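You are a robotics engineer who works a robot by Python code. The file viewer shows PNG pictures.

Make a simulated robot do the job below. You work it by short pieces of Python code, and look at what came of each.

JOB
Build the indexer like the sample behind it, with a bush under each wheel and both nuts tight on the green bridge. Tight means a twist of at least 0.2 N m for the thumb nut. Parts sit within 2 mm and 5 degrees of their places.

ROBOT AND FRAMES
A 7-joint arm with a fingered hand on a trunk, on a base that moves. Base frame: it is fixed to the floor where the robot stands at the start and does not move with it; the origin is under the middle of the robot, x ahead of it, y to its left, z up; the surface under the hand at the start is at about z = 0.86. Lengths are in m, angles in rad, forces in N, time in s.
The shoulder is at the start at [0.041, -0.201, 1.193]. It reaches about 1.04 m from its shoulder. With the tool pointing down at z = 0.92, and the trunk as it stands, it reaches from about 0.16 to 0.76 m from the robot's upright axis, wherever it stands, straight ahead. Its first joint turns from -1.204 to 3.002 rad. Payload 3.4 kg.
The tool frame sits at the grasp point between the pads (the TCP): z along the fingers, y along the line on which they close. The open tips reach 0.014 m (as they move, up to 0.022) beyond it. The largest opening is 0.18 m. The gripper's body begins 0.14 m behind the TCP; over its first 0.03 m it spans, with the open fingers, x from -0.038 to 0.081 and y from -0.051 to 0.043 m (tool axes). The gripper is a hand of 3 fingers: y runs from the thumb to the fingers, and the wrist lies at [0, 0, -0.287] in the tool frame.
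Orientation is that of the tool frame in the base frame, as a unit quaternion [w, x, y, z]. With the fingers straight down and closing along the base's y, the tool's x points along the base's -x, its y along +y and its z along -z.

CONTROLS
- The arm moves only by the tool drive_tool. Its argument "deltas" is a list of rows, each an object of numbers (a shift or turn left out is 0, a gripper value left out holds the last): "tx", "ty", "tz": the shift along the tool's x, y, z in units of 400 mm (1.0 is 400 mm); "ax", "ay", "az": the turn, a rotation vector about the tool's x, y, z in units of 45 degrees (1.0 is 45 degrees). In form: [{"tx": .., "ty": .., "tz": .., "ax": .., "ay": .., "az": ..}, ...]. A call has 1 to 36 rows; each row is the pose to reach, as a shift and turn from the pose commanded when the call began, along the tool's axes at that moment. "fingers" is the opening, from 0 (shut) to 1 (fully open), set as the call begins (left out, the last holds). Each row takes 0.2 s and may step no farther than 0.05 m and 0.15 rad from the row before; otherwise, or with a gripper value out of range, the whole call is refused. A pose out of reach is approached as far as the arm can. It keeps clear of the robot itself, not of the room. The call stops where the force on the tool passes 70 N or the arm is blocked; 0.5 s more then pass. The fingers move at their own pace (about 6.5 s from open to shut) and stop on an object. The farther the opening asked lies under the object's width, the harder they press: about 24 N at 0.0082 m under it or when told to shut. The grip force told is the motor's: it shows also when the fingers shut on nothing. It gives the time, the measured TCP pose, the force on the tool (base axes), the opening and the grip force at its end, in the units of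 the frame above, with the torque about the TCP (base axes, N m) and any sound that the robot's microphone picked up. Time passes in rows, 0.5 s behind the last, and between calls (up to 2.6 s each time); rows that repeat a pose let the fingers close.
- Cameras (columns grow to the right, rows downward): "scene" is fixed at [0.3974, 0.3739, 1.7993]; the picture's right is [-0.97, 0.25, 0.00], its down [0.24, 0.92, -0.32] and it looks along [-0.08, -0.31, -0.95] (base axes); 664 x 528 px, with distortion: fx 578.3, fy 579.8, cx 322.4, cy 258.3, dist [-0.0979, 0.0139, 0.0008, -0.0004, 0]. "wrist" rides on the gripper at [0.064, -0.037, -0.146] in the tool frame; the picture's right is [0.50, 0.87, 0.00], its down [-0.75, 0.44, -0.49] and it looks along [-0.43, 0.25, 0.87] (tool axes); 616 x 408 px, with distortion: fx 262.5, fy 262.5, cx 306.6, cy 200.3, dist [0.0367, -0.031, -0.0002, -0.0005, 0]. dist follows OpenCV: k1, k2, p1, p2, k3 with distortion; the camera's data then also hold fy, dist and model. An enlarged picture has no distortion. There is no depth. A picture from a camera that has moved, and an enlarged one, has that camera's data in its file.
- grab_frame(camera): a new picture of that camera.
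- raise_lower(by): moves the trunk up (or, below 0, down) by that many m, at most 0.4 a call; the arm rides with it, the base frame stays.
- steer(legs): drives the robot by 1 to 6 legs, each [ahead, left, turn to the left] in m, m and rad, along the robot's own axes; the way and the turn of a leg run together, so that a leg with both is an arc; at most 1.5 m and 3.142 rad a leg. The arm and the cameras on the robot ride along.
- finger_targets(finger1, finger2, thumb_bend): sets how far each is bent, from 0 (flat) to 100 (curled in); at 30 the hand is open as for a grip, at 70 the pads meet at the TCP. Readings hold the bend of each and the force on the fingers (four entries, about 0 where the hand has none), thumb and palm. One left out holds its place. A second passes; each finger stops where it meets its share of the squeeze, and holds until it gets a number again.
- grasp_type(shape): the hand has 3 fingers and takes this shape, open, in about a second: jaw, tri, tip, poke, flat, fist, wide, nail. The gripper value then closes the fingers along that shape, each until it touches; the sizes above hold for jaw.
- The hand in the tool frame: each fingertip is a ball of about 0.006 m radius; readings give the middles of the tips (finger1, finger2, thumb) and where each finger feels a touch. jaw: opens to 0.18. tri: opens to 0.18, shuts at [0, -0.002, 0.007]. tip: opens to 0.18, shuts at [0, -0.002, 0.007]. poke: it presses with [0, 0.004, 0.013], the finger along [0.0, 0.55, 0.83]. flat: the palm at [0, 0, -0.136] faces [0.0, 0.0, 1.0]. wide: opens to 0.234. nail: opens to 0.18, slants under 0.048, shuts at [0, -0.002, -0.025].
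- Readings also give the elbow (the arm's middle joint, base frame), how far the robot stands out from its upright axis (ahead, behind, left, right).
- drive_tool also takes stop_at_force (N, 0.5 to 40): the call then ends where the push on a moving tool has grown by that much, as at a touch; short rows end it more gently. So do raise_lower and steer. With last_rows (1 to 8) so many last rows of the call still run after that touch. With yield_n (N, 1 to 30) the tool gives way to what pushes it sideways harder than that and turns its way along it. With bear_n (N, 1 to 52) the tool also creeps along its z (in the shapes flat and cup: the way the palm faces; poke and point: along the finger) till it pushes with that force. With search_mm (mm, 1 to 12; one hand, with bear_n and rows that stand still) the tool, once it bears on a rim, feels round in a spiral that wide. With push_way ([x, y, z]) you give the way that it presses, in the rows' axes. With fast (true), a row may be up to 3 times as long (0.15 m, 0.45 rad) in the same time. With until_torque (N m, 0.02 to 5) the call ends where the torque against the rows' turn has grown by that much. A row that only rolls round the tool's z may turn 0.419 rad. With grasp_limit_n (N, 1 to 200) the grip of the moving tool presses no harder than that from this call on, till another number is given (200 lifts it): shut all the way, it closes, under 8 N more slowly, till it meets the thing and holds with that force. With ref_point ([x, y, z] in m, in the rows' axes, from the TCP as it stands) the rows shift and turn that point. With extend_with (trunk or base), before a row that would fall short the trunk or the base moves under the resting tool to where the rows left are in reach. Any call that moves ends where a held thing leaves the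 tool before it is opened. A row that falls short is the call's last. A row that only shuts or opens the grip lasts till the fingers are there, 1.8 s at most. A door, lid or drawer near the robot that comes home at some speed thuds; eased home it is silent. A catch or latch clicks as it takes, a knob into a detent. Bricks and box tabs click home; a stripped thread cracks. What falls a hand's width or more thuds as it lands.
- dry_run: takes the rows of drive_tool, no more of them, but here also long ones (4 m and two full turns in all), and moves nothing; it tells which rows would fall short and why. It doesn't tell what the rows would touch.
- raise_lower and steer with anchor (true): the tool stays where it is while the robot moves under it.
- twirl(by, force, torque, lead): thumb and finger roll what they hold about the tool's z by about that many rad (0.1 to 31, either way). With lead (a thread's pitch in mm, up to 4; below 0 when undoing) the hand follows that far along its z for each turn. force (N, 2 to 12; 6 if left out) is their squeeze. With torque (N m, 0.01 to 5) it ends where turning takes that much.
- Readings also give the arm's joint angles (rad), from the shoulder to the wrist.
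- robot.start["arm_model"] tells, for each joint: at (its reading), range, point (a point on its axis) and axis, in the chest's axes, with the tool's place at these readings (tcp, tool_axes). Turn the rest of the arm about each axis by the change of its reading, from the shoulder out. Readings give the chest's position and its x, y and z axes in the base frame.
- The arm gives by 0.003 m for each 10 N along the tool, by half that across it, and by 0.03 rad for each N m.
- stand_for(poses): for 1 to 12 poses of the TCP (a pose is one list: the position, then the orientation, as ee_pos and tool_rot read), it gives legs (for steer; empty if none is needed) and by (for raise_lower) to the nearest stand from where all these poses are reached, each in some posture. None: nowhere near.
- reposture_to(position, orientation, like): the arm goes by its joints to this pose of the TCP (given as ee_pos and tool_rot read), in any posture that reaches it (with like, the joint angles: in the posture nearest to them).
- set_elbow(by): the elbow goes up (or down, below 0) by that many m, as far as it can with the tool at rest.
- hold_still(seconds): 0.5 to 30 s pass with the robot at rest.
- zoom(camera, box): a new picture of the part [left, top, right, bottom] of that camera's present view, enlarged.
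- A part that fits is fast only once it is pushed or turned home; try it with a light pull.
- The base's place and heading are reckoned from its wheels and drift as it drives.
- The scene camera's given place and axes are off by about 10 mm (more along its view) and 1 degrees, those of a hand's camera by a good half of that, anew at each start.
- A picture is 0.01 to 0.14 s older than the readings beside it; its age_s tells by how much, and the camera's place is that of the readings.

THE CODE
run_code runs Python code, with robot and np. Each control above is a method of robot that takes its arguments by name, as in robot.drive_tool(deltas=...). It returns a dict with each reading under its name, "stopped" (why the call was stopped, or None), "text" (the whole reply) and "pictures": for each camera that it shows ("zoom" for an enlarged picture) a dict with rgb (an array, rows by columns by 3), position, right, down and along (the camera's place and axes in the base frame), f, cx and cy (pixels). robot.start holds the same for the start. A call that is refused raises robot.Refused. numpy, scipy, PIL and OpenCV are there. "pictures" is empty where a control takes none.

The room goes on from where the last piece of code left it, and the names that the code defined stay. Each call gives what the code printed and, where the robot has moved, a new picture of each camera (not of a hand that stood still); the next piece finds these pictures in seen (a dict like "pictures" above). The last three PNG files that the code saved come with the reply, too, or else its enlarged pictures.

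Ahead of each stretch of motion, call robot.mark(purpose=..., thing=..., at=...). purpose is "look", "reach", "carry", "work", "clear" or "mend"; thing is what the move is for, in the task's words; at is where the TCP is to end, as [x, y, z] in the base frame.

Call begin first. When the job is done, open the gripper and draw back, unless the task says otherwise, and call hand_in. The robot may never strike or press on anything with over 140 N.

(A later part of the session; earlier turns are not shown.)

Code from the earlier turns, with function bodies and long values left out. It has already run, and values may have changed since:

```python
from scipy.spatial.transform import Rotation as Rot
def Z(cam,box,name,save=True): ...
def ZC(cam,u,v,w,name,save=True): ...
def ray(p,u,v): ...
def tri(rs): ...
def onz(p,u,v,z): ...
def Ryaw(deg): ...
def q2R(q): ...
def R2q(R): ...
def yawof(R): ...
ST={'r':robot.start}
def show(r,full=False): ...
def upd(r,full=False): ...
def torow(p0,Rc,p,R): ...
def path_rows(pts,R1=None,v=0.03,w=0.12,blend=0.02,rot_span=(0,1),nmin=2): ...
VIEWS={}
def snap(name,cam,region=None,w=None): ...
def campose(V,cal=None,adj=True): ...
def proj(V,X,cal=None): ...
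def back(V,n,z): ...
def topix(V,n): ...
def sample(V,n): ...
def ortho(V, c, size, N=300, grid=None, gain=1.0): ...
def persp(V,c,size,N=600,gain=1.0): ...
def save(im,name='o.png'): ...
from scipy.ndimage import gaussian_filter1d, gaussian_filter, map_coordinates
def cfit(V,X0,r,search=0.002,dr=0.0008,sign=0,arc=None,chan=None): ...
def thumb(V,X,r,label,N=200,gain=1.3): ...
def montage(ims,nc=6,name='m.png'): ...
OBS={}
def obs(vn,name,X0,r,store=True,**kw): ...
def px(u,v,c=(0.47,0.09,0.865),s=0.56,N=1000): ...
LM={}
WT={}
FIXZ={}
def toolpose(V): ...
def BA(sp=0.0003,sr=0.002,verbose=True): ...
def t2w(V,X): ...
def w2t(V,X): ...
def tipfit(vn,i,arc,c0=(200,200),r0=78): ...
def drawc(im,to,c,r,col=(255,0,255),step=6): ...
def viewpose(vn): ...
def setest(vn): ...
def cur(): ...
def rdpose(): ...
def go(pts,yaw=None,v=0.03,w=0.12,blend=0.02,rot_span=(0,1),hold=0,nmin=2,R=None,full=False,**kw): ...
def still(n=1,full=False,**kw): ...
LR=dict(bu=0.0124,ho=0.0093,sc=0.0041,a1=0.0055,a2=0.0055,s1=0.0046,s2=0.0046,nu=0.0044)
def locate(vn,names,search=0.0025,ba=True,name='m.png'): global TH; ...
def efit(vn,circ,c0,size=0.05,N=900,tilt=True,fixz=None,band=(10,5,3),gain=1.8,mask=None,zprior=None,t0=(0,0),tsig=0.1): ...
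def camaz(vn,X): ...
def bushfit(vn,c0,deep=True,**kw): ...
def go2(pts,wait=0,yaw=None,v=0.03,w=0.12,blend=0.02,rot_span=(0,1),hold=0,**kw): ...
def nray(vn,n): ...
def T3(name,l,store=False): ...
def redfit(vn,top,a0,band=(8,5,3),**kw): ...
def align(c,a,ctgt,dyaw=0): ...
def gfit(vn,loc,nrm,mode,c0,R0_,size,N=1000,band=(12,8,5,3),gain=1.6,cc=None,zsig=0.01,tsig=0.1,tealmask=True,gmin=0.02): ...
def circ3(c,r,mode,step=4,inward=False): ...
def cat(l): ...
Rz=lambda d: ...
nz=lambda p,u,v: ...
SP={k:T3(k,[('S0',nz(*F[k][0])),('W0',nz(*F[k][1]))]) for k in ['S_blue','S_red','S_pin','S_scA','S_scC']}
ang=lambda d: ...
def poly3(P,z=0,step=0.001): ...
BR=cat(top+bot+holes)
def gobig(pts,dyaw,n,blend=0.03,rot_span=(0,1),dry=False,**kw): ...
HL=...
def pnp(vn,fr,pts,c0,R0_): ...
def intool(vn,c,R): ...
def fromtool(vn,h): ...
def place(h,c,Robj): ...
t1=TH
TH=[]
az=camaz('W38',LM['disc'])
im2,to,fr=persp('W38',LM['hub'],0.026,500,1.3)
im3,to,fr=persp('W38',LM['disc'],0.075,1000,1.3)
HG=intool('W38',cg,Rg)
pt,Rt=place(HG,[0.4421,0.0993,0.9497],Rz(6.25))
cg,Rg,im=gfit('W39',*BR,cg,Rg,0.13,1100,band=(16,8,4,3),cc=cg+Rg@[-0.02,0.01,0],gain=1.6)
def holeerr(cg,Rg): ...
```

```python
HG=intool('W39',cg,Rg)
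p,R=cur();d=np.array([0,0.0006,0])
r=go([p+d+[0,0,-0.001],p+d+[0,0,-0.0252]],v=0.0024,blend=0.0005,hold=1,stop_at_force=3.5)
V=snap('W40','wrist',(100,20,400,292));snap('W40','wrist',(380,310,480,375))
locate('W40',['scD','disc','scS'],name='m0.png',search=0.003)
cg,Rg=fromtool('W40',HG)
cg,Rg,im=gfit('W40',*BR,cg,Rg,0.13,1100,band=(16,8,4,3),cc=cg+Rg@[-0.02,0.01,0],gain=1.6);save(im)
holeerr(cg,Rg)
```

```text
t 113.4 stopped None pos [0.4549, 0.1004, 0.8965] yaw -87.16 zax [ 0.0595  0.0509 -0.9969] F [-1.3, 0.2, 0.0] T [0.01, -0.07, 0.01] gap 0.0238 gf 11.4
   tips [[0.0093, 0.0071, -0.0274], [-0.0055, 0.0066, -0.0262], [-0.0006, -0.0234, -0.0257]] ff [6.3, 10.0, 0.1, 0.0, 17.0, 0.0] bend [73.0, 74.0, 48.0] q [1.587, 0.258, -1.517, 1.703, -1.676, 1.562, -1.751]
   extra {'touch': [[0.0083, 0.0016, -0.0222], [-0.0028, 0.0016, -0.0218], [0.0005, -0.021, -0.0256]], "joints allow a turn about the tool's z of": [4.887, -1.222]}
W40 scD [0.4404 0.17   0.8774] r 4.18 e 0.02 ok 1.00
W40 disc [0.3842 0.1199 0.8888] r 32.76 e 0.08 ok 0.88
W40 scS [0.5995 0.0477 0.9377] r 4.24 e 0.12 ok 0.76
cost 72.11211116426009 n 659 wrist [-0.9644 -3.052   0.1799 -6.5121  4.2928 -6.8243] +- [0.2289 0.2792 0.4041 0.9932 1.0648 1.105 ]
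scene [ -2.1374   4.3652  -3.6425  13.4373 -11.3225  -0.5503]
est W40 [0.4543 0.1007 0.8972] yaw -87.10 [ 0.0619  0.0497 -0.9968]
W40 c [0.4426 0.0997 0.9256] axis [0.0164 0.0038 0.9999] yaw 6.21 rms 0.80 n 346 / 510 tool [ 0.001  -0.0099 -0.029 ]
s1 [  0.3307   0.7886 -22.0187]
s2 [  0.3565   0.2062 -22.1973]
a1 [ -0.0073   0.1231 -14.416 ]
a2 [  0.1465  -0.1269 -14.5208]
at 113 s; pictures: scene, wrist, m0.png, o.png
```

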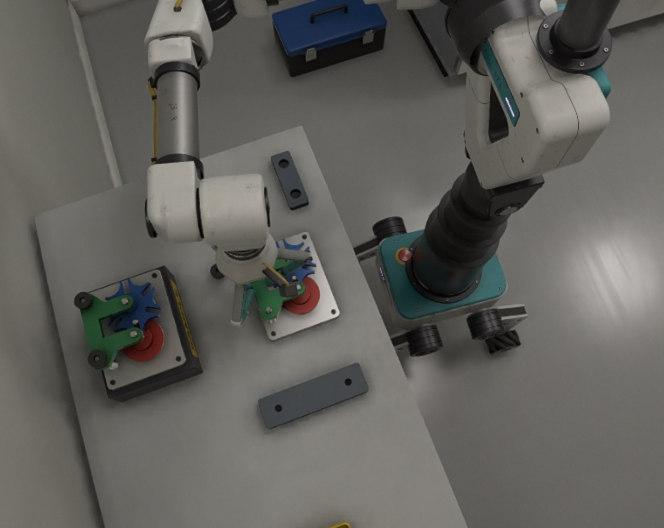

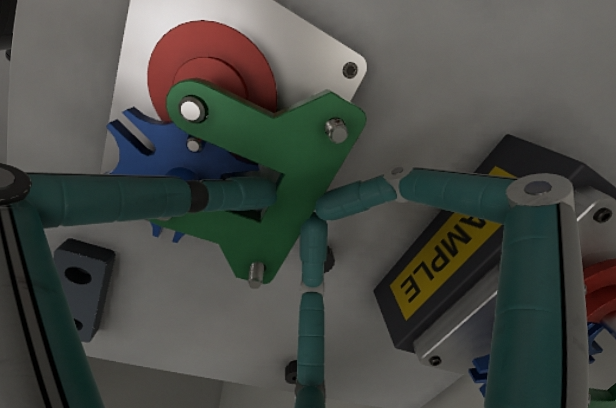

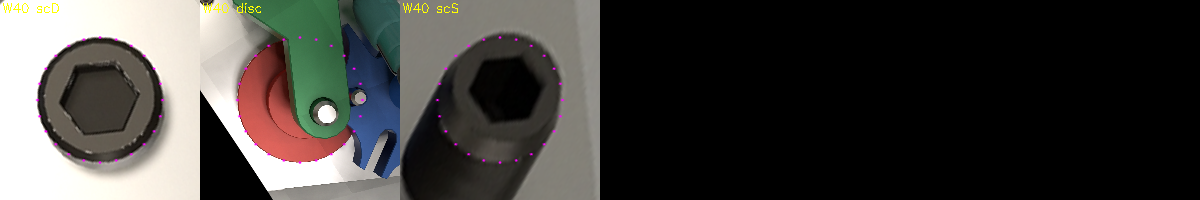

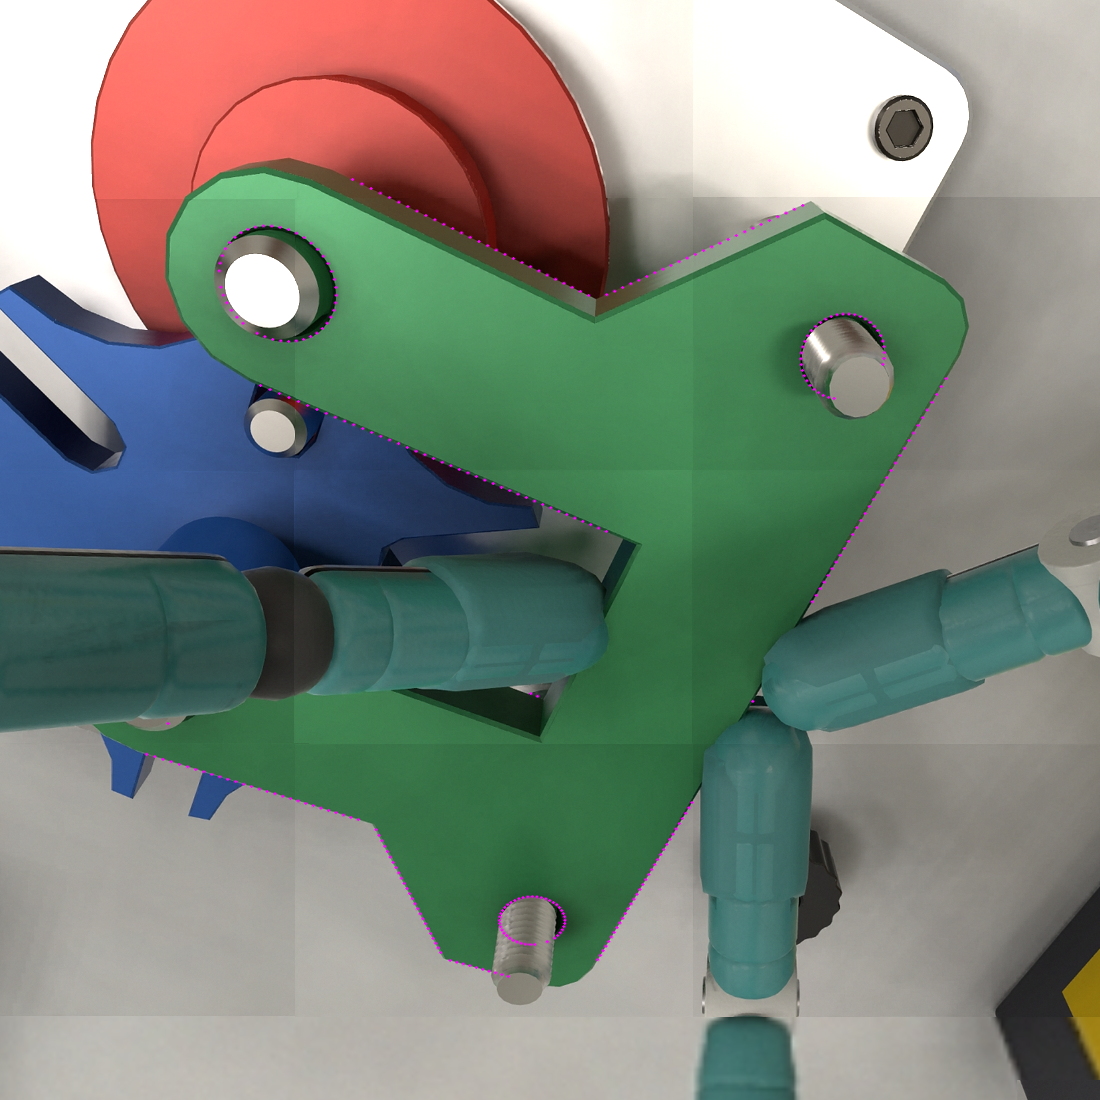

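```python
p,R=cur();robot.mark(purpose='clear',thing='green bridge',at=[p[0],p[1],0.935])
r=still(1,fingers=0.23)
V=snap('W41','wrist',(160,40,379,310))
TH=[]
for k in('st1','st2'): obs('W41',k,LM[k],0.0031,search=0.002,dr=0.0001);WT[('W41',k)]=0.0001
t1=TH
locate('W41',['scD','disc','RT'],name='m0.png',search=0.003);montage(TH+t1,6,'m0.png')
cg,Rg,im=gfit('W41',*BR,cg,Rg,0.13,1100,band=(16,8,4,3),cc=cg+Rg@[-0.02,0.01,0],gain=1.6)
print((t2w(V,V['rd']['fingertips'])-cg)@Rg)
ims=[]
for vn,k in [('W25','nut2'),('W1','nut2'),('W1','nut1'),('W38','nut1'),('W2','nut2')]:
    im,to,fr=persp(vn,LM[k]-[0,0,0.006],0.045,500,3.5);drawc(im,to,LM[k],0.0135,step=10);drawc(im,to,LM[k]-[0,0,0.016],0.0135,(0,255,255),step=10);ims.append(im)
sn=SP['S_red']+Rz(6.2)@[0.0561,0.019,0.0105]
im,to,fr=persp('W0',sn-[0,0,0.006],0.045,500,3.5);drawc(im,to,sn,0.0135,step=10);drawc(im,to,sn-[0,0,0.016],0.0135,(0,255,255),step=10);ims.append(im)
montage(ims,3);print(LM['st1'],LM['st2'])
```

```text
t 115.0 stopped None pos [0.4535, 0.1012, 0.8977] yaw -87.08 zax [ 0.0595  0.051  -0.9969] F [0.3, 0.4, -0.1] T [0.0, 0.01, 0.04] gap 0.0421 gf 0.2
   tips [[0.0233, 0.0128, -0.0252], [-0.0233, 0.0144, -0.0245], [0.0, -0.027, -0.0256]] ff [0.0, 0.0, 0.0, 0.0, 0.0, 0.0] bend [66.0, 66.0, 48.0] q [1.585, 0.257, -1.517, 1.703, -1.676, 1.562, -1.749]
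   extra {'mean force': [-0.21, 0.01, 0.08], "joints allow a turn about the tool's z of": [4.887, -1.222]}
W41 st1 [0.4471 0.0542 0.9377] r 3.02 e 0.03 ok 0.95
W41 st2 [0.4372 0.1444 0.9377] r 3.02 e 0.04 ok 0.93
W41 scD [0.4402 0.1699 0.8774] r 4.19 e 0.03 ok 0.98
W41 disc [0.3838 0.1198 0.8888] r 32.87 e 0.10 ok 0.83
W41 RT [0.3837 0.1198 0.931 ] r 3.45 e 0.02 ok 1.00
cost 74.18422228451901 n 675 wrist [-0.9982 -2.9957  0.174  -6.2729  4.4469 -6.7853] +- [0.2147 0.2724 0.4005 0.9517 1.0207 1.083 ]
scene [ -2.3521   5.0118  -3.6026  14.0976 -11.0964  -0.6483]
est W41 [0.4537 0.1011 0.8958] yaw -87.06 [ 0.0618  0.0496 -0.9969]
W41 c [0.4424 0.0997 0.9251] axis [-0.0108  0.0007  0.9999] yaw 6.30 rms 0.83 n 399 / 510 tool [ 0.0005 -0.0094 -0.0299]
[[ 0.0237  0.0216 -0.0024]
 [ 0.0227 -0.0249 -0.0053]
 [-0.0173  0.0008 -0.0053]]
[0.447  0.0544 0.9378] [0.437  0.1442 0.9377]
at 115 s; pictures: scene, wrist, m0.png, m.png
```

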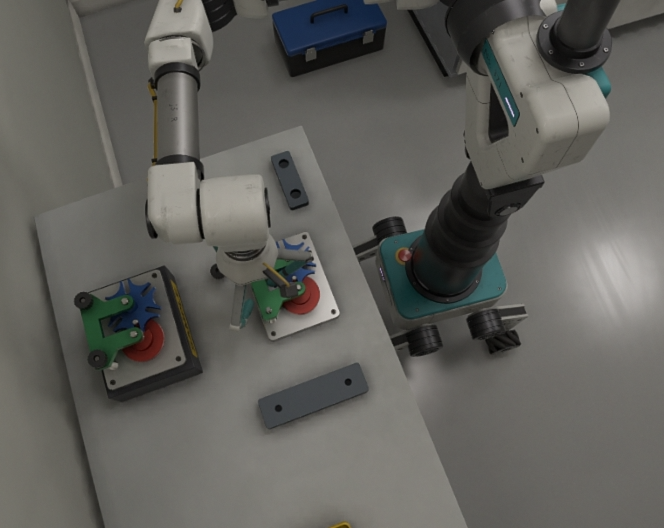

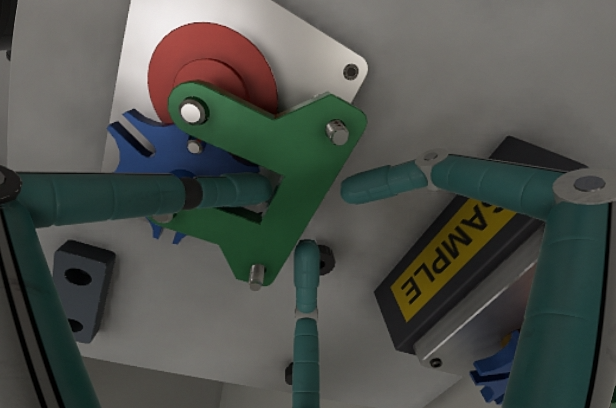

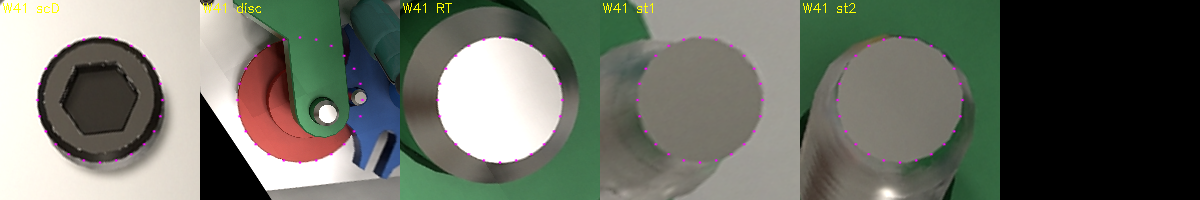

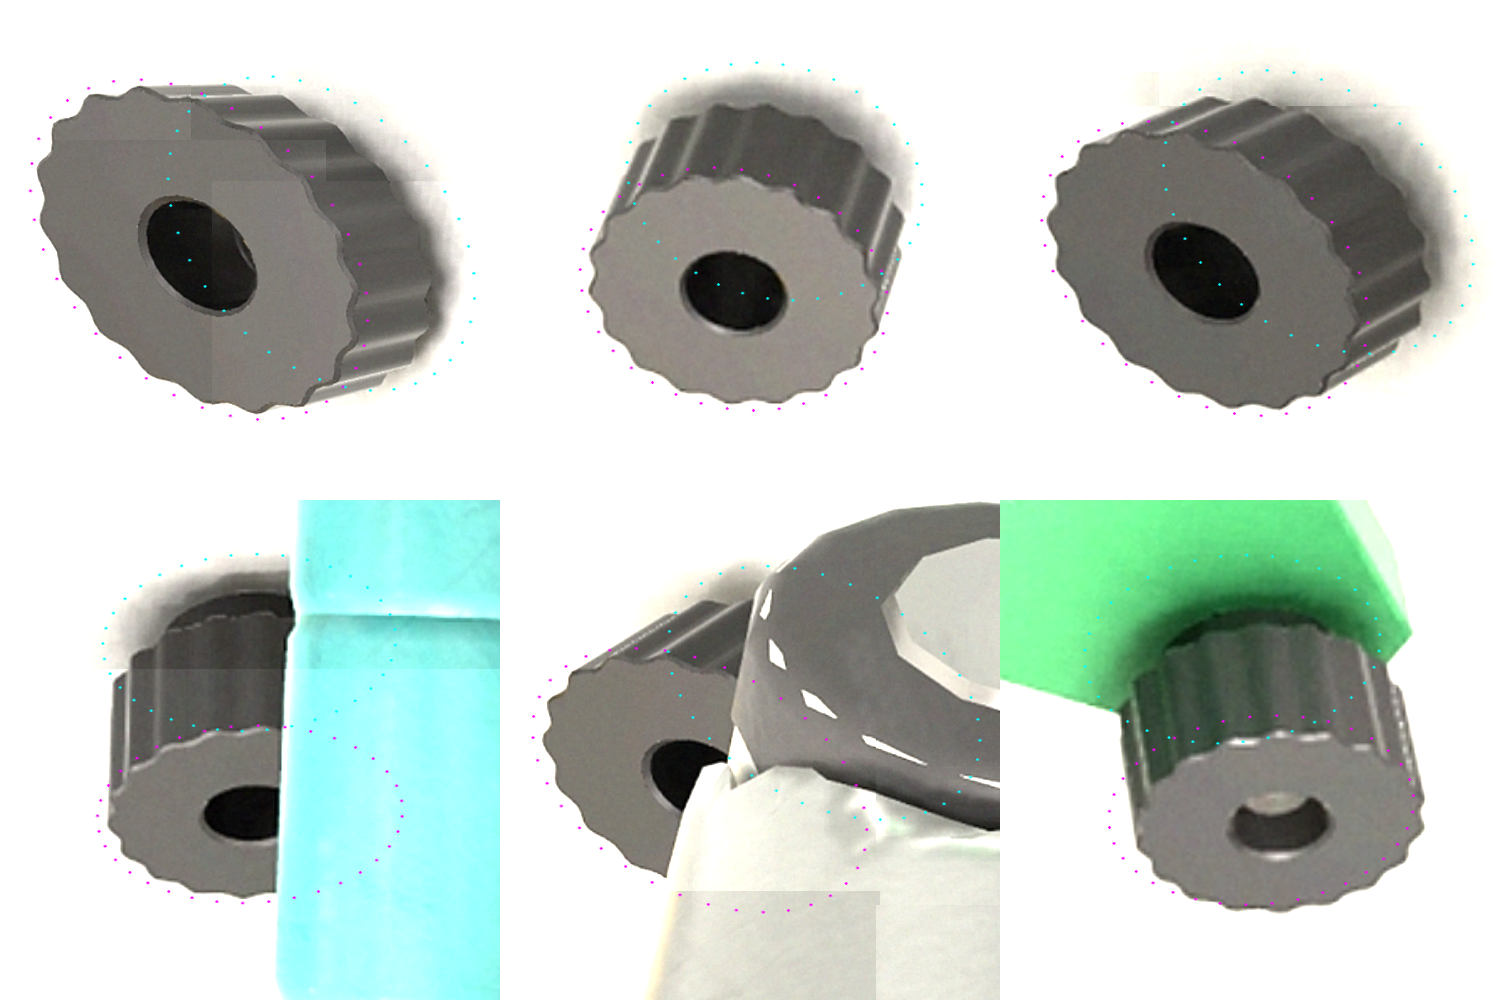

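```python
p,R=cur();n2=LM['nut2']
robot.mark(purpose='reach',thing='thumb nut',at=[n2[0],n2[1],0.8445])
r=go([[p[0]-0.001,p[1]-0.001,0.936],[n2[0],n2[1],0.936],[n2[0],n2[1],0.852]],yaw=298,v=0.014,blend=0.018,rot_span=(0.1,0.6))
V=snap('W42','wrist')
save(persp('W42',n2,0.06,700,2.5)[0])
```

```text
t 119.4 stopped None pos [0.5089, 0.0401, 0.8533] yaw -61.85 zax [ 0.001   0.0017 -1.    ] F [0.4, -0.2, -0.7] T [0.02, 0.02, -0.01] gap 0.0407 gf 0.1
   tips [[0.0233, 0.0128, -0.0252], [-0.0233, 0.0144, -0.0245], [0.0, -0.027, -0.0256]] ff [0.0, 0.0, 0.0, 0.0, 0.0, 0.0] bend [66.0, 66.0, 48.0] q [1.532, 0.347, -1.553, 1.559, -1.679, 1.55, -2.417]
   extra {"joints allow a turn about the tool's z of": [5.585, -0.524]}
at 119 s; pictures: scene, wrist, o.png
```

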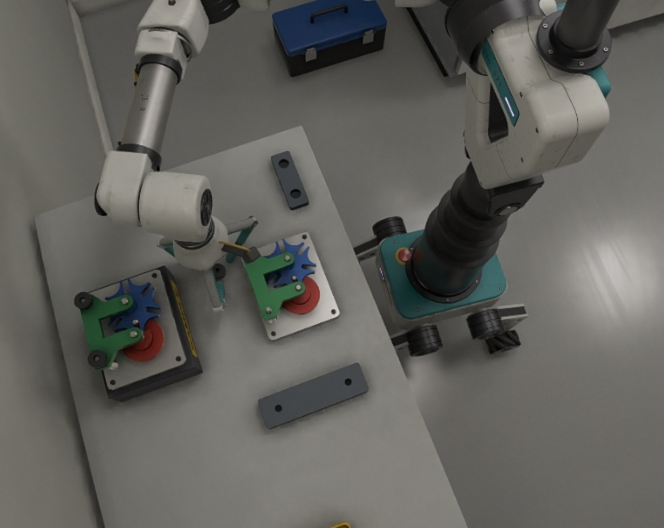

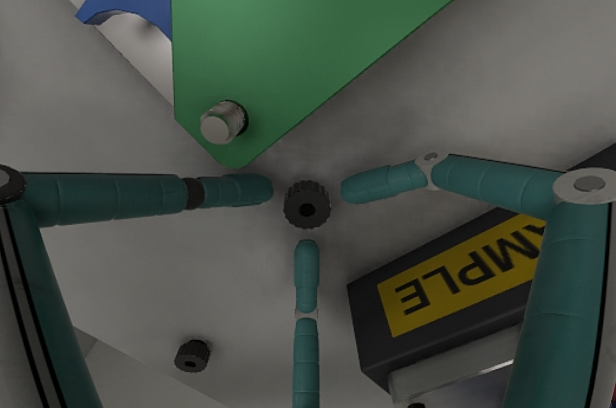

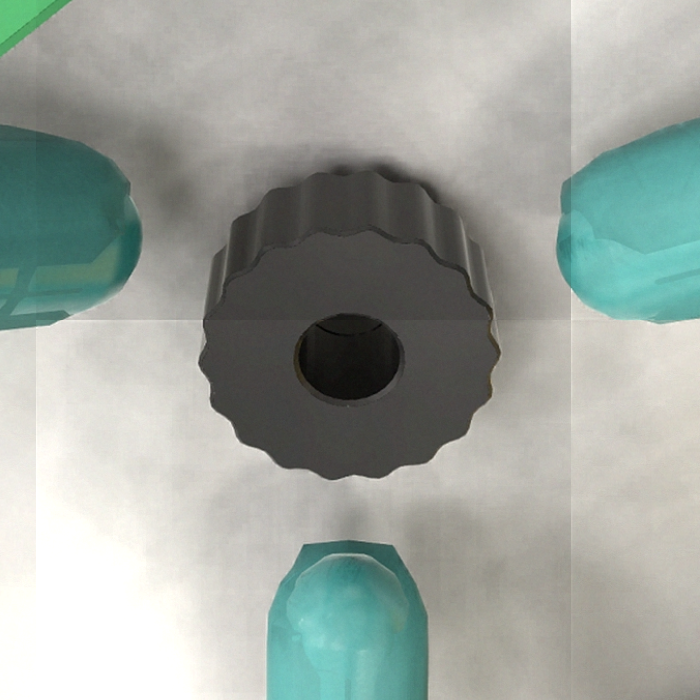

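```python
LR['nut1']=LR['nut2']=0.00475
locate('W42',['st1','nut2','nut1'],name='m0.png',search=0.002)
V=VIEWS['W42'];n2=LM['nut2'];az=camaz('W42',n2)
def outline(vn,c,t):
    rr=np.arange(0.0112,0.0142,0.00002);X=c+rr[None,:,None]*np.stack([np.cos(t),np.sin(t),0*t],-1)[:,None,:]
    s_=gaussian_filter(sample(VIEWS[vn],proj(VIEWS[vn],X)).sum(-1),(0,4));return rr[np.gradient(s_,axis=1).argmax(1)]
t=np.radians(np.arange(az+100,az+260,0.5));ro=outline('W42',n2,t)
for n_ in(16,17,18,19,20):
    A=np.stack([t*0+1,np.cos(n_*t),np.sin(n_*t)],-1);x,res,_,_=np.linalg.lstsq(A,ro,rcond=None);print(n_,x*1e3,np.sqrt(res/len(t))*1e3)
t=np.radians(np.arange(az-60,az+60,0.5))
for dz in(0.009,0.010,0.011,0.012): print(dz,outline('W42',n2-[0,0,dz],t).mean())
print(w2t(V,n2),n2)
```

```text
W42 st1 [0.4478 0.0535 0.9378] r 3.06 e 0.06 ok 0.90
W42 nut2 [0.509  0.0406 0.8767] r 4.41 e 0.08 ok 0.83
W42 nut1 [ 0.5849 -0.1163  0.8767] r 4.77 e 0.07 ok 0.87
cost 76.34803638989246 n 687 wrist [-0.9946 -3.0711  0.122  -6.5739  4.4237 -6.6408] +- [0.2033 0.264  0.3971 0.9077 0.974  1.0714]
scene [ -2.5896   4.7537  -3.8112  13.8568 -10.8754  -0.6408]
est W42 [0.5097 0.0403 0.8521] yaw -62.03 [ 0.0022  0.0015 -1.    ]
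16 [12.6222  0.0068  0.0513] [0.2244]
17 [12.615   0.1684  0.1661] [0.1543]
18 [12.6228  0.3119  0.0671] [0.0279]
19 [12.6294  0.2025 -0.0741] [0.1685]
20 [12.6231  0.0186 -0.0237] [0.2263]
0.009 0.013389249999999908
0.01 0.013143083333333253
0.011 0.012824916666666599
0.012 0.01251383333333328
[ 0.0012 -0.0007 -0.0246] [0.5085 0.041  0.8767]
at 119 s; pictures: m0.png
```

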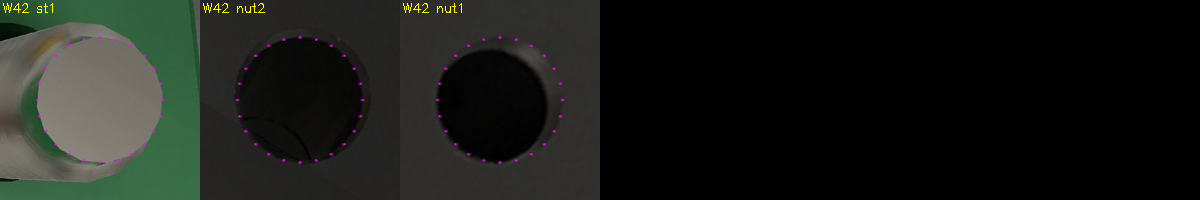

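```python
t=np.radians(np.arange(0,360,1.25));rr=0.01268+0.00032*np.cos(18*t);P=np.stack([rr*np.cos(t),rr*np.sin(t),0*t],-1)
Tn=np.roll(P,-1,0)-np.roll(P,1,0);Nn=np.stack([Tn[:,1],-Tn[:,0],0*t],-1);Nn/=np.linalg.norm(Nn,axis=1)[:,None]
def nutfit(vn,c0,a0=(0,0,1),band=(16,10,6,4,3),**kw):
    az=camaz(vn,c0);best=None
    import io,contextlib
    for ph in(0,5,10,15):
        w=np.cross([0,0,1.],a0);R_=Rot.from_rotvec(w).as_matrix()@Rz(ph);cs=np.cos(t+np.radians(ph-az));far=cs<-0.1;near=cs>0.35
        M=cat([(P[far]-[0,0,0.0003],Nn[far],np.zeros(far.sum(),int)),(P[near]-[0,0,0.0117],Nn[near],np.zeros(near.sum(),int)),(P[near]-[0,0,0.0002],Nn[near],np.zeros(near.sum(),int)),circ3([0,0,0],0.00478,1,4,True),circ3([0,0,-0.0005],0.0043,-1,4,True)])
        f=io.StringIO()
        with contextlib.redirect_stdout(f): o=gfit(vn,*M,c0,R_,0.042,700,band=band,gain=2.2,cc=np.array(c0)-[0,0,0.005],gmin=0.01,**kw)
        s=f.getvalue();sc=float(s.split('rms ')[1].split()[0])/int(s.split(' n ')[1].split()[0])**2
        if best is None or sc<best[0]: best=(sc,o,s)
    print(best[2],end='');c,R_,im=best[1];return c,R_[:,2],im
c,a,im0=nutfit('W42',n2)
o=w2t(V,c);p,R=cur()
r=go([p+R@np.array([o[0]-0.0005,o[1]-0.0002,o[2]+0.0328])],v=0.003)
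r=still(1,fingers=0.0,grasp_limit_n=10)
V=snap('W43','wrist',(256,185,358,253))
c,a,im1=nutfit('W43',t2w(V,[0.0005,0.0002,-0.0328]),band=(24,16,10,6,4,3));montage([im0,im1],2)
```

```text
W42 c [0.5097 0.0403 0.8751] axis [0.0144 0.0011 0.9999] yaw 0.51 rms 0.93 n 435 / 443 tool [-0.      0.0001 -0.023 ]
t 120.8 stopped None pos [0.5084, 0.0398, 0.843] yaw -61.85 zax [ 0.001   0.0017 -1.    ] F [-0.1, 0.1, 0.2] T [-0.03, -0.01, -0.02] gap 0.0407 gf 0.0
   tips [[0.0233, 0.0128, -0.0252], [-0.0233, 0.0144, -0.0245], [0.0, -0.027, -0.0256]] ff [0.1, 0.0, 0.0, 0.1, 0.1, 0.0] bend [66.0, 66.0, 48.0] q [1.52, 0.349, -1.56, 1.56, -1.691, 1.538, -2.417]
   extra {"joints allow a turn about the tool's z of": [5.585, -0.524]}
t 122.3 stopped None pos [0.5087, 0.0396, 0.8427] yaw -61.85 zax [ 0.001   0.0017 -1.    ] F [0.4, 0.1, -0.5] T [0.0, 0.01, 0.02] gap 0.0218 gf 7.0
   tips [[0.0149, 0.0086, -0.0259], [-0.0147, 0.0077, -0.0247], [0.0005, -0.0163, -0.0258]] ff [5.6, 5.5, 0.1, 0.0, 6.0, 0.0] bend [71.0, 71.0, 48.0] q [1.518, 0.349, -1.56, 1.559, -1.691, 1.538, -2.419]
   extra {'mean force': [0.01, 0.07, 0.1], 'touch': [[0.0105, 0.0089, -0.0262], [-0.0116, 0.0074, -0.0237], [0.0005, -0.0119, -0.025]], "joints allow a turn about the tool's z of": [5.585, -0.524]}
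W43 c [0.5102 0.0387 0.8727] axis [-0.0197  0.1051  0.9943] yaw -0.31 rms 1.35 n 231 / 443 tool [-0.0008  0.0013 -0.0309]
at 122 s; pictures: scene, wrist, m.png
```

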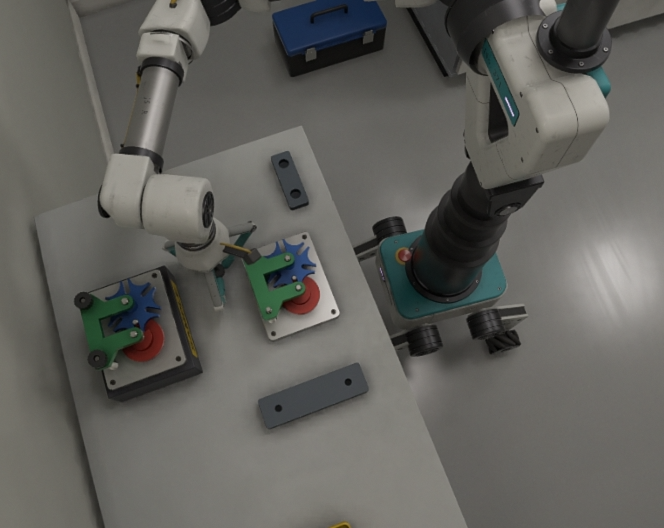

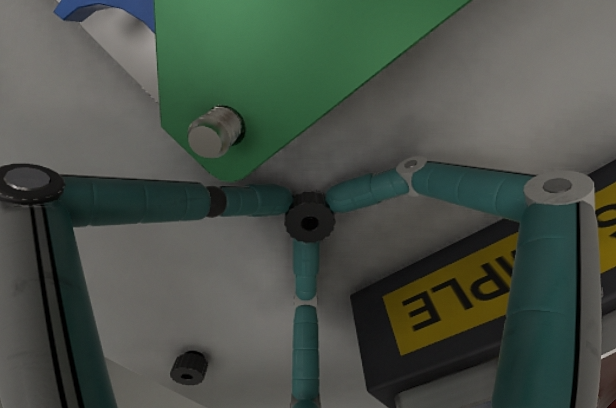

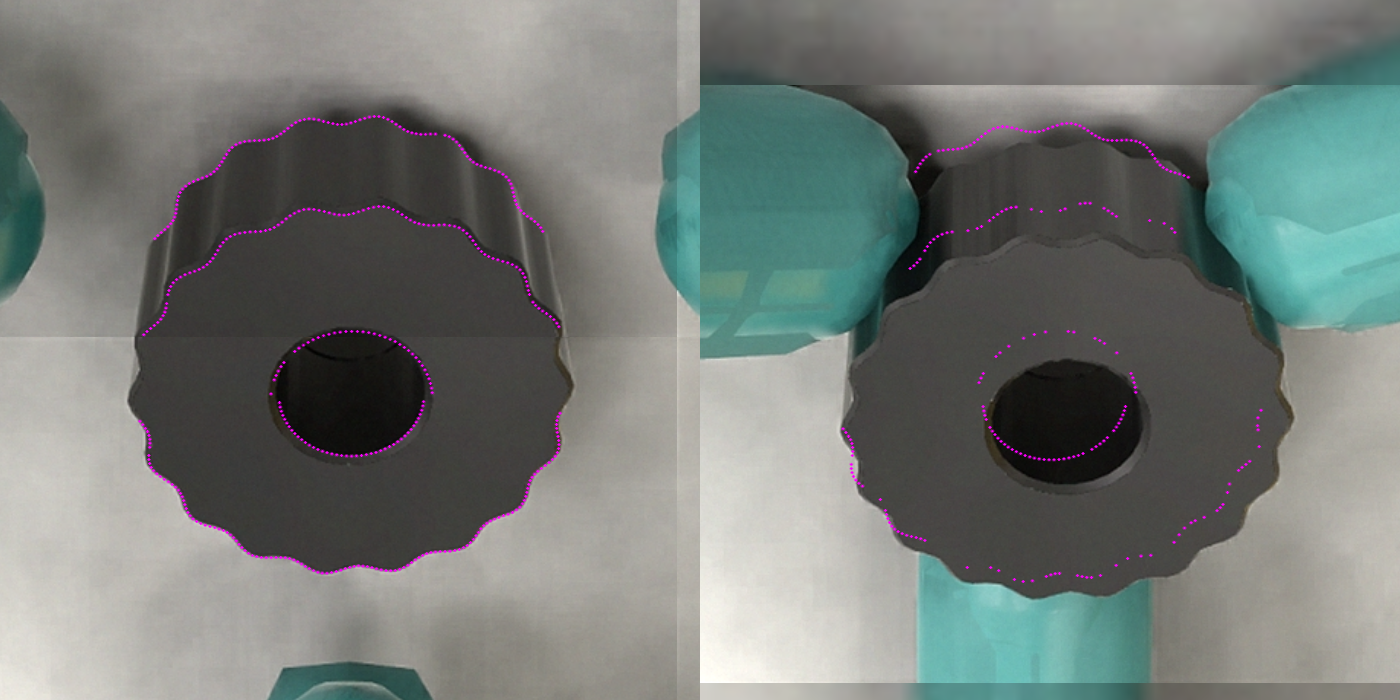

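```python
import io,contextlib
tt=np.radians(np.arange(0,360,1.25));rr=0.01262+0.00032*np.cos(18*tt);PN=np.stack([rr*np.cos(tt),rr*np.sin(tt),0*tt],-1)
Tn=np.roll(PN,-1,0)-np.roll(PN,1,0);NN=np.stack([Tn[:,1],-Tn[:,0],0*tt],-1);NN/=np.linalg.norm(NN,axis=1)[:,None]
NH=0.0117
def nutfit(vn,c0,a0=(0,0,1),band=(12,8,6,4,3),**kw):
    az=camaz(vn,c0);best=None
    c0=cfit(vn,c0,0.0044,search=0.003,dr=0.0,sign=1)[0]
    for ph in(0,4,8,12,16):
        w=np.cross([0,0,1.],a0);R_=Rot.from_rotvec(w).as_matrix()@Rz(ph);cs=np.cos(tt+np.radians(ph-az));far=cs<-0.03;near=cs>0.5
        M=cat([(PN[far]-[0,0,0.0002],NN[far],np.full(far.sum(),2)),(PN[near]-[0,0,NH],NN[near],np.zeros(near.sum(),int)),circ3([0,0,0],0.00482,1,4,True),circ3([0,0,-0.0005],0.0043,-1,4,True)])
        f=io.StringIO()
        with contextlib.redirect_stdout(f): o=gfit(vn,*M,c0,R_,0.042,700,band=band,gain=2.2,cc=np.array(c0)-[0,0,0.005],gmin=0.02,**kw)
        s=f.getvalue();sc=float(s.split('rms ')[1].split()[0])/int(s.split(' n ')[1].split()[0])**2
        if best is None or sc<best[0]: best=(sc,o,s)
    print(best[2],end='');c,R_,im=best[1];ST['nutR']=R_;return c,R_[:,2],im
c,a,im0=nutfit('W42',n2);print(n2)
c,a,im0=nutfit('W42',n2,zsig=1e-5)
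c,a,im1=nutfit('W43',t2w(V,[0.0005,0.0002,-0.0344]))
c,a,im1=nutfit('W43',t2w(V,[0.0005,0.0002,-0.0344]),zsig=1e-5);montage([im0,im1],2)
ct=w2t(V,c)
p,R=cur();s1=LM['st1']
robot.mark(purpose='carry',thing='thumb nut',at=[s1[0],s1[1],0.917])
pt=s1+[0,0,0.016+0.006]-Ryaw(298)@ct
r=go([[p[0],p[1],pt[2]+0.012],pt+[0,0,0.012],pt],yaw=298,v=0.013,blend=0.02)
V=snap('W44','wrist')
```

```text
W42 c [0.5094 0.0404 0.8754] axis [ 0.0032 -0.0008  1.    ] yaw 0.76 rms 0.87 n 321 / 323 tool [ 0.0002 -0.0002 -0.0234]
[0.5085 0.041  0.8767]
W42 c [0.5087 0.0408 0.8767] axis [ 0.0121 -0.0093  0.9999] yaw 1.33 rms 1.15 n 313 / 323 tool [ 0.0009 -0.0006 -0.0246]
W43 c [0.5104 0.0393 0.8759] axis [0.0303 0.0075 0.9995] yaw 19.62 rms 1.01 n 289 / 324 tool [-0.0002  0.0018 -0.0341]
W43 c [0.5102 0.0394 0.8762] axis [0.0317 0.0017 0.9995] yaw -0.03 rms 1.05 n 287 / 323 tool [-0.0001  0.0017 -0.0344]
t 126.3 stopped None pos [0.4437, 0.0535, 0.9261] yaw -61.85 zax [-0.0103 -0.0055 -0.9999] F [0.0, 0.7, -0.2] T [0.02, -0.02, -0.01] gap 0.0218 gf 8.3
   tips [[0.0146, 0.009, -0.0253], [-0.015, 0.0077, -0.0266], [-0.0003, -0.0163, -0.0248]] ff [6.8, 6.8, 0.0, 0.0, 6.2, 0.0] bend [71.0, 71.0, 48.0] q [1.618, 0.337, -1.485, 1.738, -1.576, 1.656, -2.229]
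   extra {'touch': [[0.0108, 0.008, -0.0268], [-0.0109, 0.0071, -0.0254], [0.0002, -0.012, -0.025]], "joints allow a turn about the tool's z of": [5.236, -0.698]}
at 126 s; pictures: scene, wrist, m.png
```

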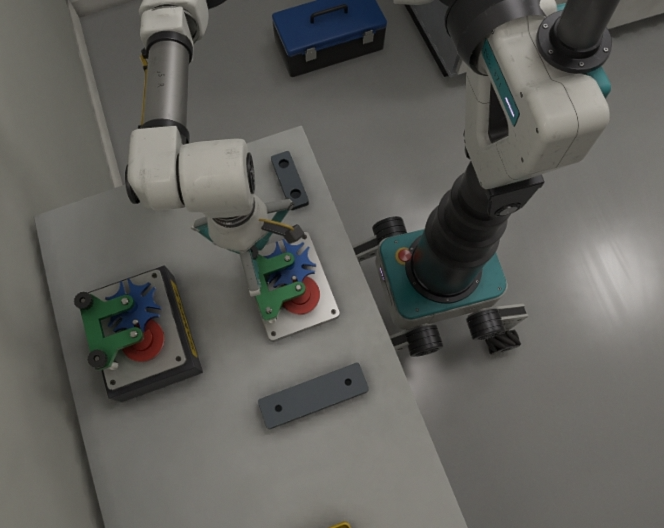

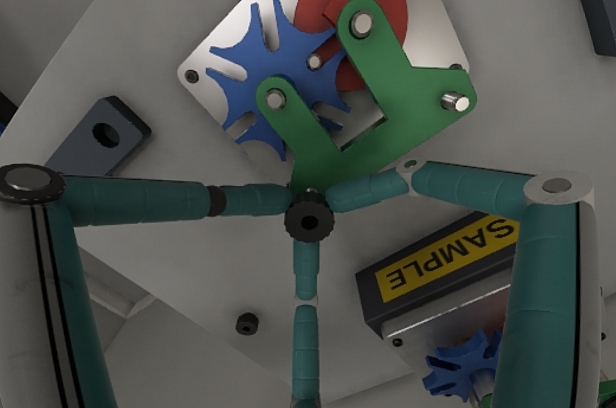

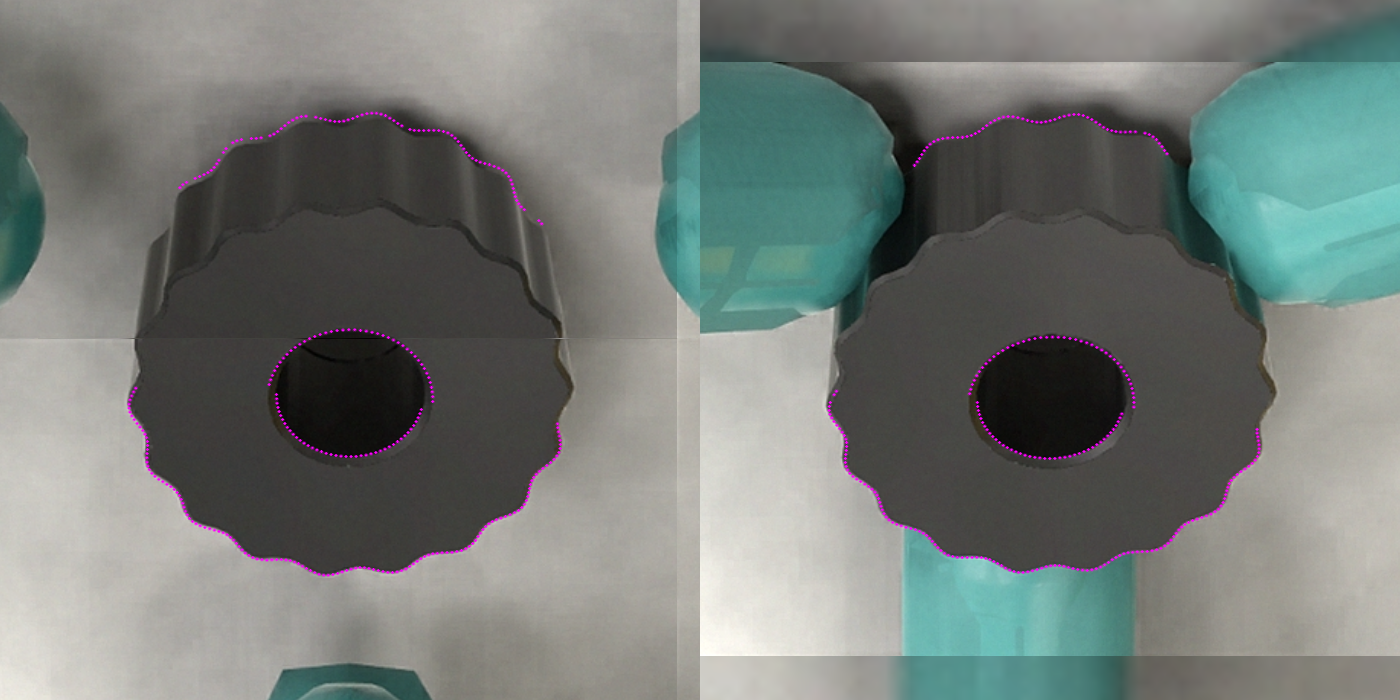

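```python
save(persp('W44',s1+[0,0,0.01],0.06,700,2)[0])
for k in LM:
    u,v=topix(V,proj(V,LM[k]));
    if k in('scA','scB','scC','scD','RT','BT','st2','nut1','scS'):print(k,round(float(u)),round(float(v)))
```

```text
nut1 247 329
scA 191 77
scB 291 188
scC 373 -104
scD 456 71
st2 462 105
RT 364 24
BT 275 102
scS 398 344
at 126 s; pictures: o.png
```

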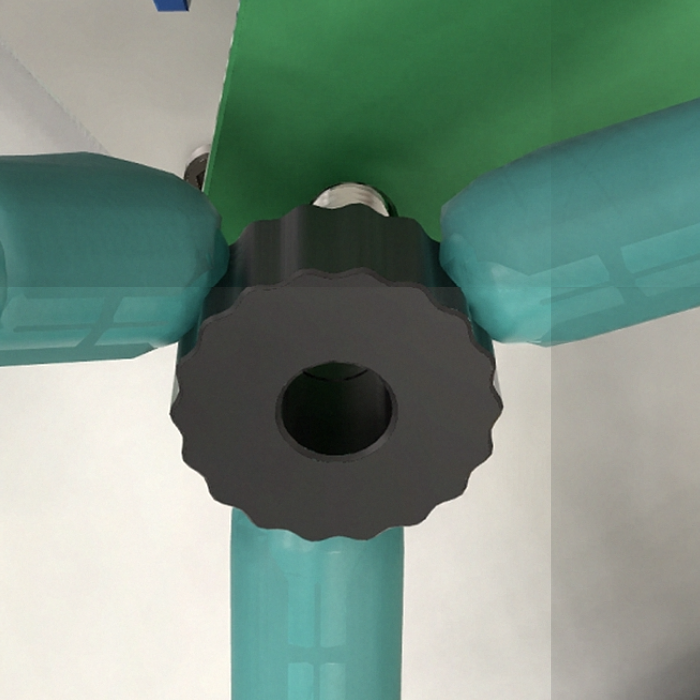

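```python
locate('W44',['scA','st2','RT','BT','scS'],name='m0.png',search=0.003)
for NH in(0.0107,0.0117):
    L=[];ims=[]
    for vn in['W42','W25','W1']:
        c,a,im=nutfit(vn,LM['nut2']-[0,0,0.0005],tsig=1e-5);L.append((vn,proj(VIEWS[vn],c)));ims.append(im)
    T3('nut',L)
montage(ims,3)
```

```text
W44 scA [0.3518 0.0191 0.8775] r 4.18 e 0.02 ok 1.00
W44 st2 [0.437  0.1445 0.9378] r 3.03 e 0.02 ok 1.00
W44 RT [0.3833 0.1194 0.931 ] r 3.47 e 0.01 ok 1.00
W44 BT [0.3891 0.0677 0.931 ] r 3.47 e 0.02 ok 1.00
W44 scS [0.6009 0.0463 0.9375] r 4.29 e 0.12 ok 0.89
cost 78.4263521472032 n 703 wrist [-0.9498 -3.0581  0.1459 -6.5302  4.1947 -6.761 ] +- [0.1957 0.2619 0.3951 0.888  0.9386 1.0606]
scene [ -2.3343   4.2934  -3.8287  13.3687 -11.1185  -0.5603]
est W44 [0.4436 0.0535 0.9263] yaw -61.99 [-0.0063 -0.0046 -1.    ]
W42 c [0.5085 0.0409 0.8768] axis [ 0. -0.  1.] yaw 20.66 rms 0.75 n 323 / 323 tool [ 0.0011 -0.0007 -0.0247]
W25 c [0.5081 0.0409 0.8775] axis [ 0. -0.  1.] yaw 0.71 rms 0.88 n 313 / 326 tool [-0.0153 -0.1451  0.0283]
W1 c [0.5081 0.0407 0.8775] axis [0. 0. 1.] yaw 0.79 rms 0.75 n 325 / 326 tool [-0.1704 -0.0107  0.1337]
nut [0.5084 0.041  0.8771] [np.float64(0.05), np.float64(0.06), np.float64(0.02)]
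W42 c [0.5094 0.0404 0.8754] axis [ 0. -0.  1.] yaw 0.82 rms 0.90 n 322 / 323 tool [ 0.0002 -0.0001 -0.0234]
W25 c [0.5078 0.0409 0.8779] axis [ 0. -0.  1.] yaw 0.73 rms 1.18 n 320 / 325 tool [-0.0151 -0.1449  0.028 ]
W1 c [0.5113 0.0441 0.8723] axis [0. 0. 1.] yaw 20.72 rms 0.76 n 323 / 326 tool [-0.175  -0.0101  0.1389]
nut [0.5084 0.041  0.8773] [np.float64(0.03), np.float64(0.09), np.float64(0.07)]
at 126 s; pictures: m0.png
```

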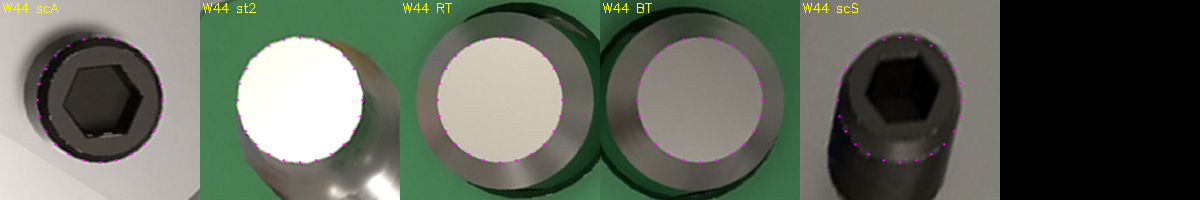

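```python
NH=0.0105
c,a,im=nutfit('W42',LM['nut2'])
c,a,im=nutfit('W43',t2w(VIEWS['W43'],[0.0005,0.001,-0.035]))
V=VIEWS['W44'];c,a,im=nutfit('W44',t2w(V,[0.0005,0.001,-0.035]));save(im)
print('bottom',c-0.016*a,'stud',LM['st1'],LM['po1'])
```

```text
W42 c [0.5083 0.041  0.8773] axis [ 0.0188 -0.0176  0.9997] yaw 20.80 rms 0.60 n 320 / 323 tool [ 0.0013 -0.0008 -0.0252]
W43 c [0.5091 0.0401 0.8779] axis [ 0.0501 -0.0031  0.9987] yaw -0.45 rms 0.69 n 284 / 323 tool [ 0.001   0.001  -0.0361]
W44 c [0.4439 0.055  0.9623] axis [0.0284 0.0052 0.9996] yaw 19.62 rms 0.61 n 287 / 324 tool [ 0.001   0.0007 -0.036 ]
bottom [0.4435 0.0549 0.9463] stud [0.447  0.0543 0.9379] [0.447  0.0542 0.9154]
at 126 s; pictures: o.png
```

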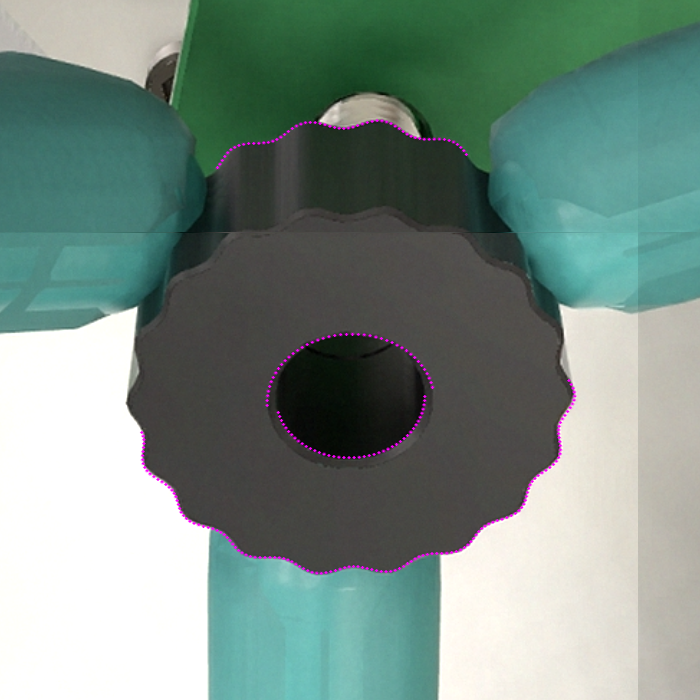

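```python
BIAS=viewpose('W42')[1].T@np.array([0.0188,-0.0176,0])
def nutpose(vn,ct):
    c,a,im=nutfit(vn,t2w(VIEWS[vn],ct));a=a-viewpose(vn)[1]@BIAS;print('  axis',a,'bottom',c-0.016*a);return c,a,im
c,a,im=nutpose('W44',[0.001,0.0007,-0.036]);ct=w2t(V,c);cbt=w2t(V,c-0.016*a)
s1=LM['st1'];Rt=Rot.from_rotvec([-0.002,0.003,0]).as_matrix()@Ryaw(298)
r=go([s1+[0,0,0.002]-Rt@cbt],R=Rt,v=0.003)
V=snap('W45','wrist',(170,10,476,140));snap('W45','wrist',(256,185,358,253))
locate('W45',['scA','st2','RT','BT'],name='m0.png',search=0.003)
c,a,im=nutpose('W45',ct);save(im);print(LM['st1'])
```

```text
W44 c [0.4439 0.055  0.9623] axis [0.0282 0.0059 0.9996] yaw 19.54 rms 0.61 n 286 / 324 tool [ 0.0011  0.0007 -0.036 ]
  axis [0.0094 0.0235 0.9996] bottom [0.4438 0.0546 0.9463]
t 127.5 stopped None pos [0.4478, 0.0539, 0.9206] yaw -62.01 zax [-0.0003 -0.0045 -1.    ] F [0.2, 0.6, -0.3] T [-0.02, 0.02, 0.02] gap 0.0218 gf 8.7
   tips [[0.0146, 0.009, -0.0253], [-0.015, 0.0077, -0.0266], [-0.0003, -0.0163, -0.0248]] ff [6.8, 6.9, 0.0, 0.0, 6.2, 0.1] bend [71.0, 71.0, 48.0] q [1.613, 0.337, -1.494, 1.733, -1.592, 1.648, -2.236]
   extra {'touch': [[0.0114, 0.0079, -0.0267], [-0.0113, 0.0072, -0.0254], [-0.0006, -0.0118, -0.0246]], "joints allow a turn about the tool's z of": [5.236, -0.698]}
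W45 scA [0.3513 0.0195 0.8774] r 4.18 e 0.03 ok 1.00
W45 st2 [0.4369 0.1452 0.9379] r 3.04 e 0.02 ok 1.00
W45 RT [0.3831 0.12   0.9308] r 3.48 e 0.04 ok 0.76
W45 BT [0.3888 0.0681 0.9308] r 3.47 e 0.02 ok 1.00
cost 80.5504999646412 n 717 wrist [-0.9431 -3.051   0.2025 -6.571   4.1446 -6.869 ] +- [0.1916 0.2622 0.3954 0.8805 0.9199 1.0554]
scene [ -2.2355   4.0638  -3.8361  13.1008 -11.1855  -0.5536]
est W45 [0.4475 0.0532 0.9197] yaw -61.97 [ 0.0006 -0.005  -1.    ]
W45 c [0.4476 0.0547 0.9558] axis [0.0241 0.0012 0.9997] yaw -0.40 rms 0.63 n 286 / 323 tool [ 0.0011  0.0007 -0.0361]
  axis [0.0053 0.0188 0.9996] bottom [0.4475 0.0544 0.9398]
[0.447  0.0543 0.938 ]
at 128 s; pictures: scene, wrist, m0.png, o.png
```

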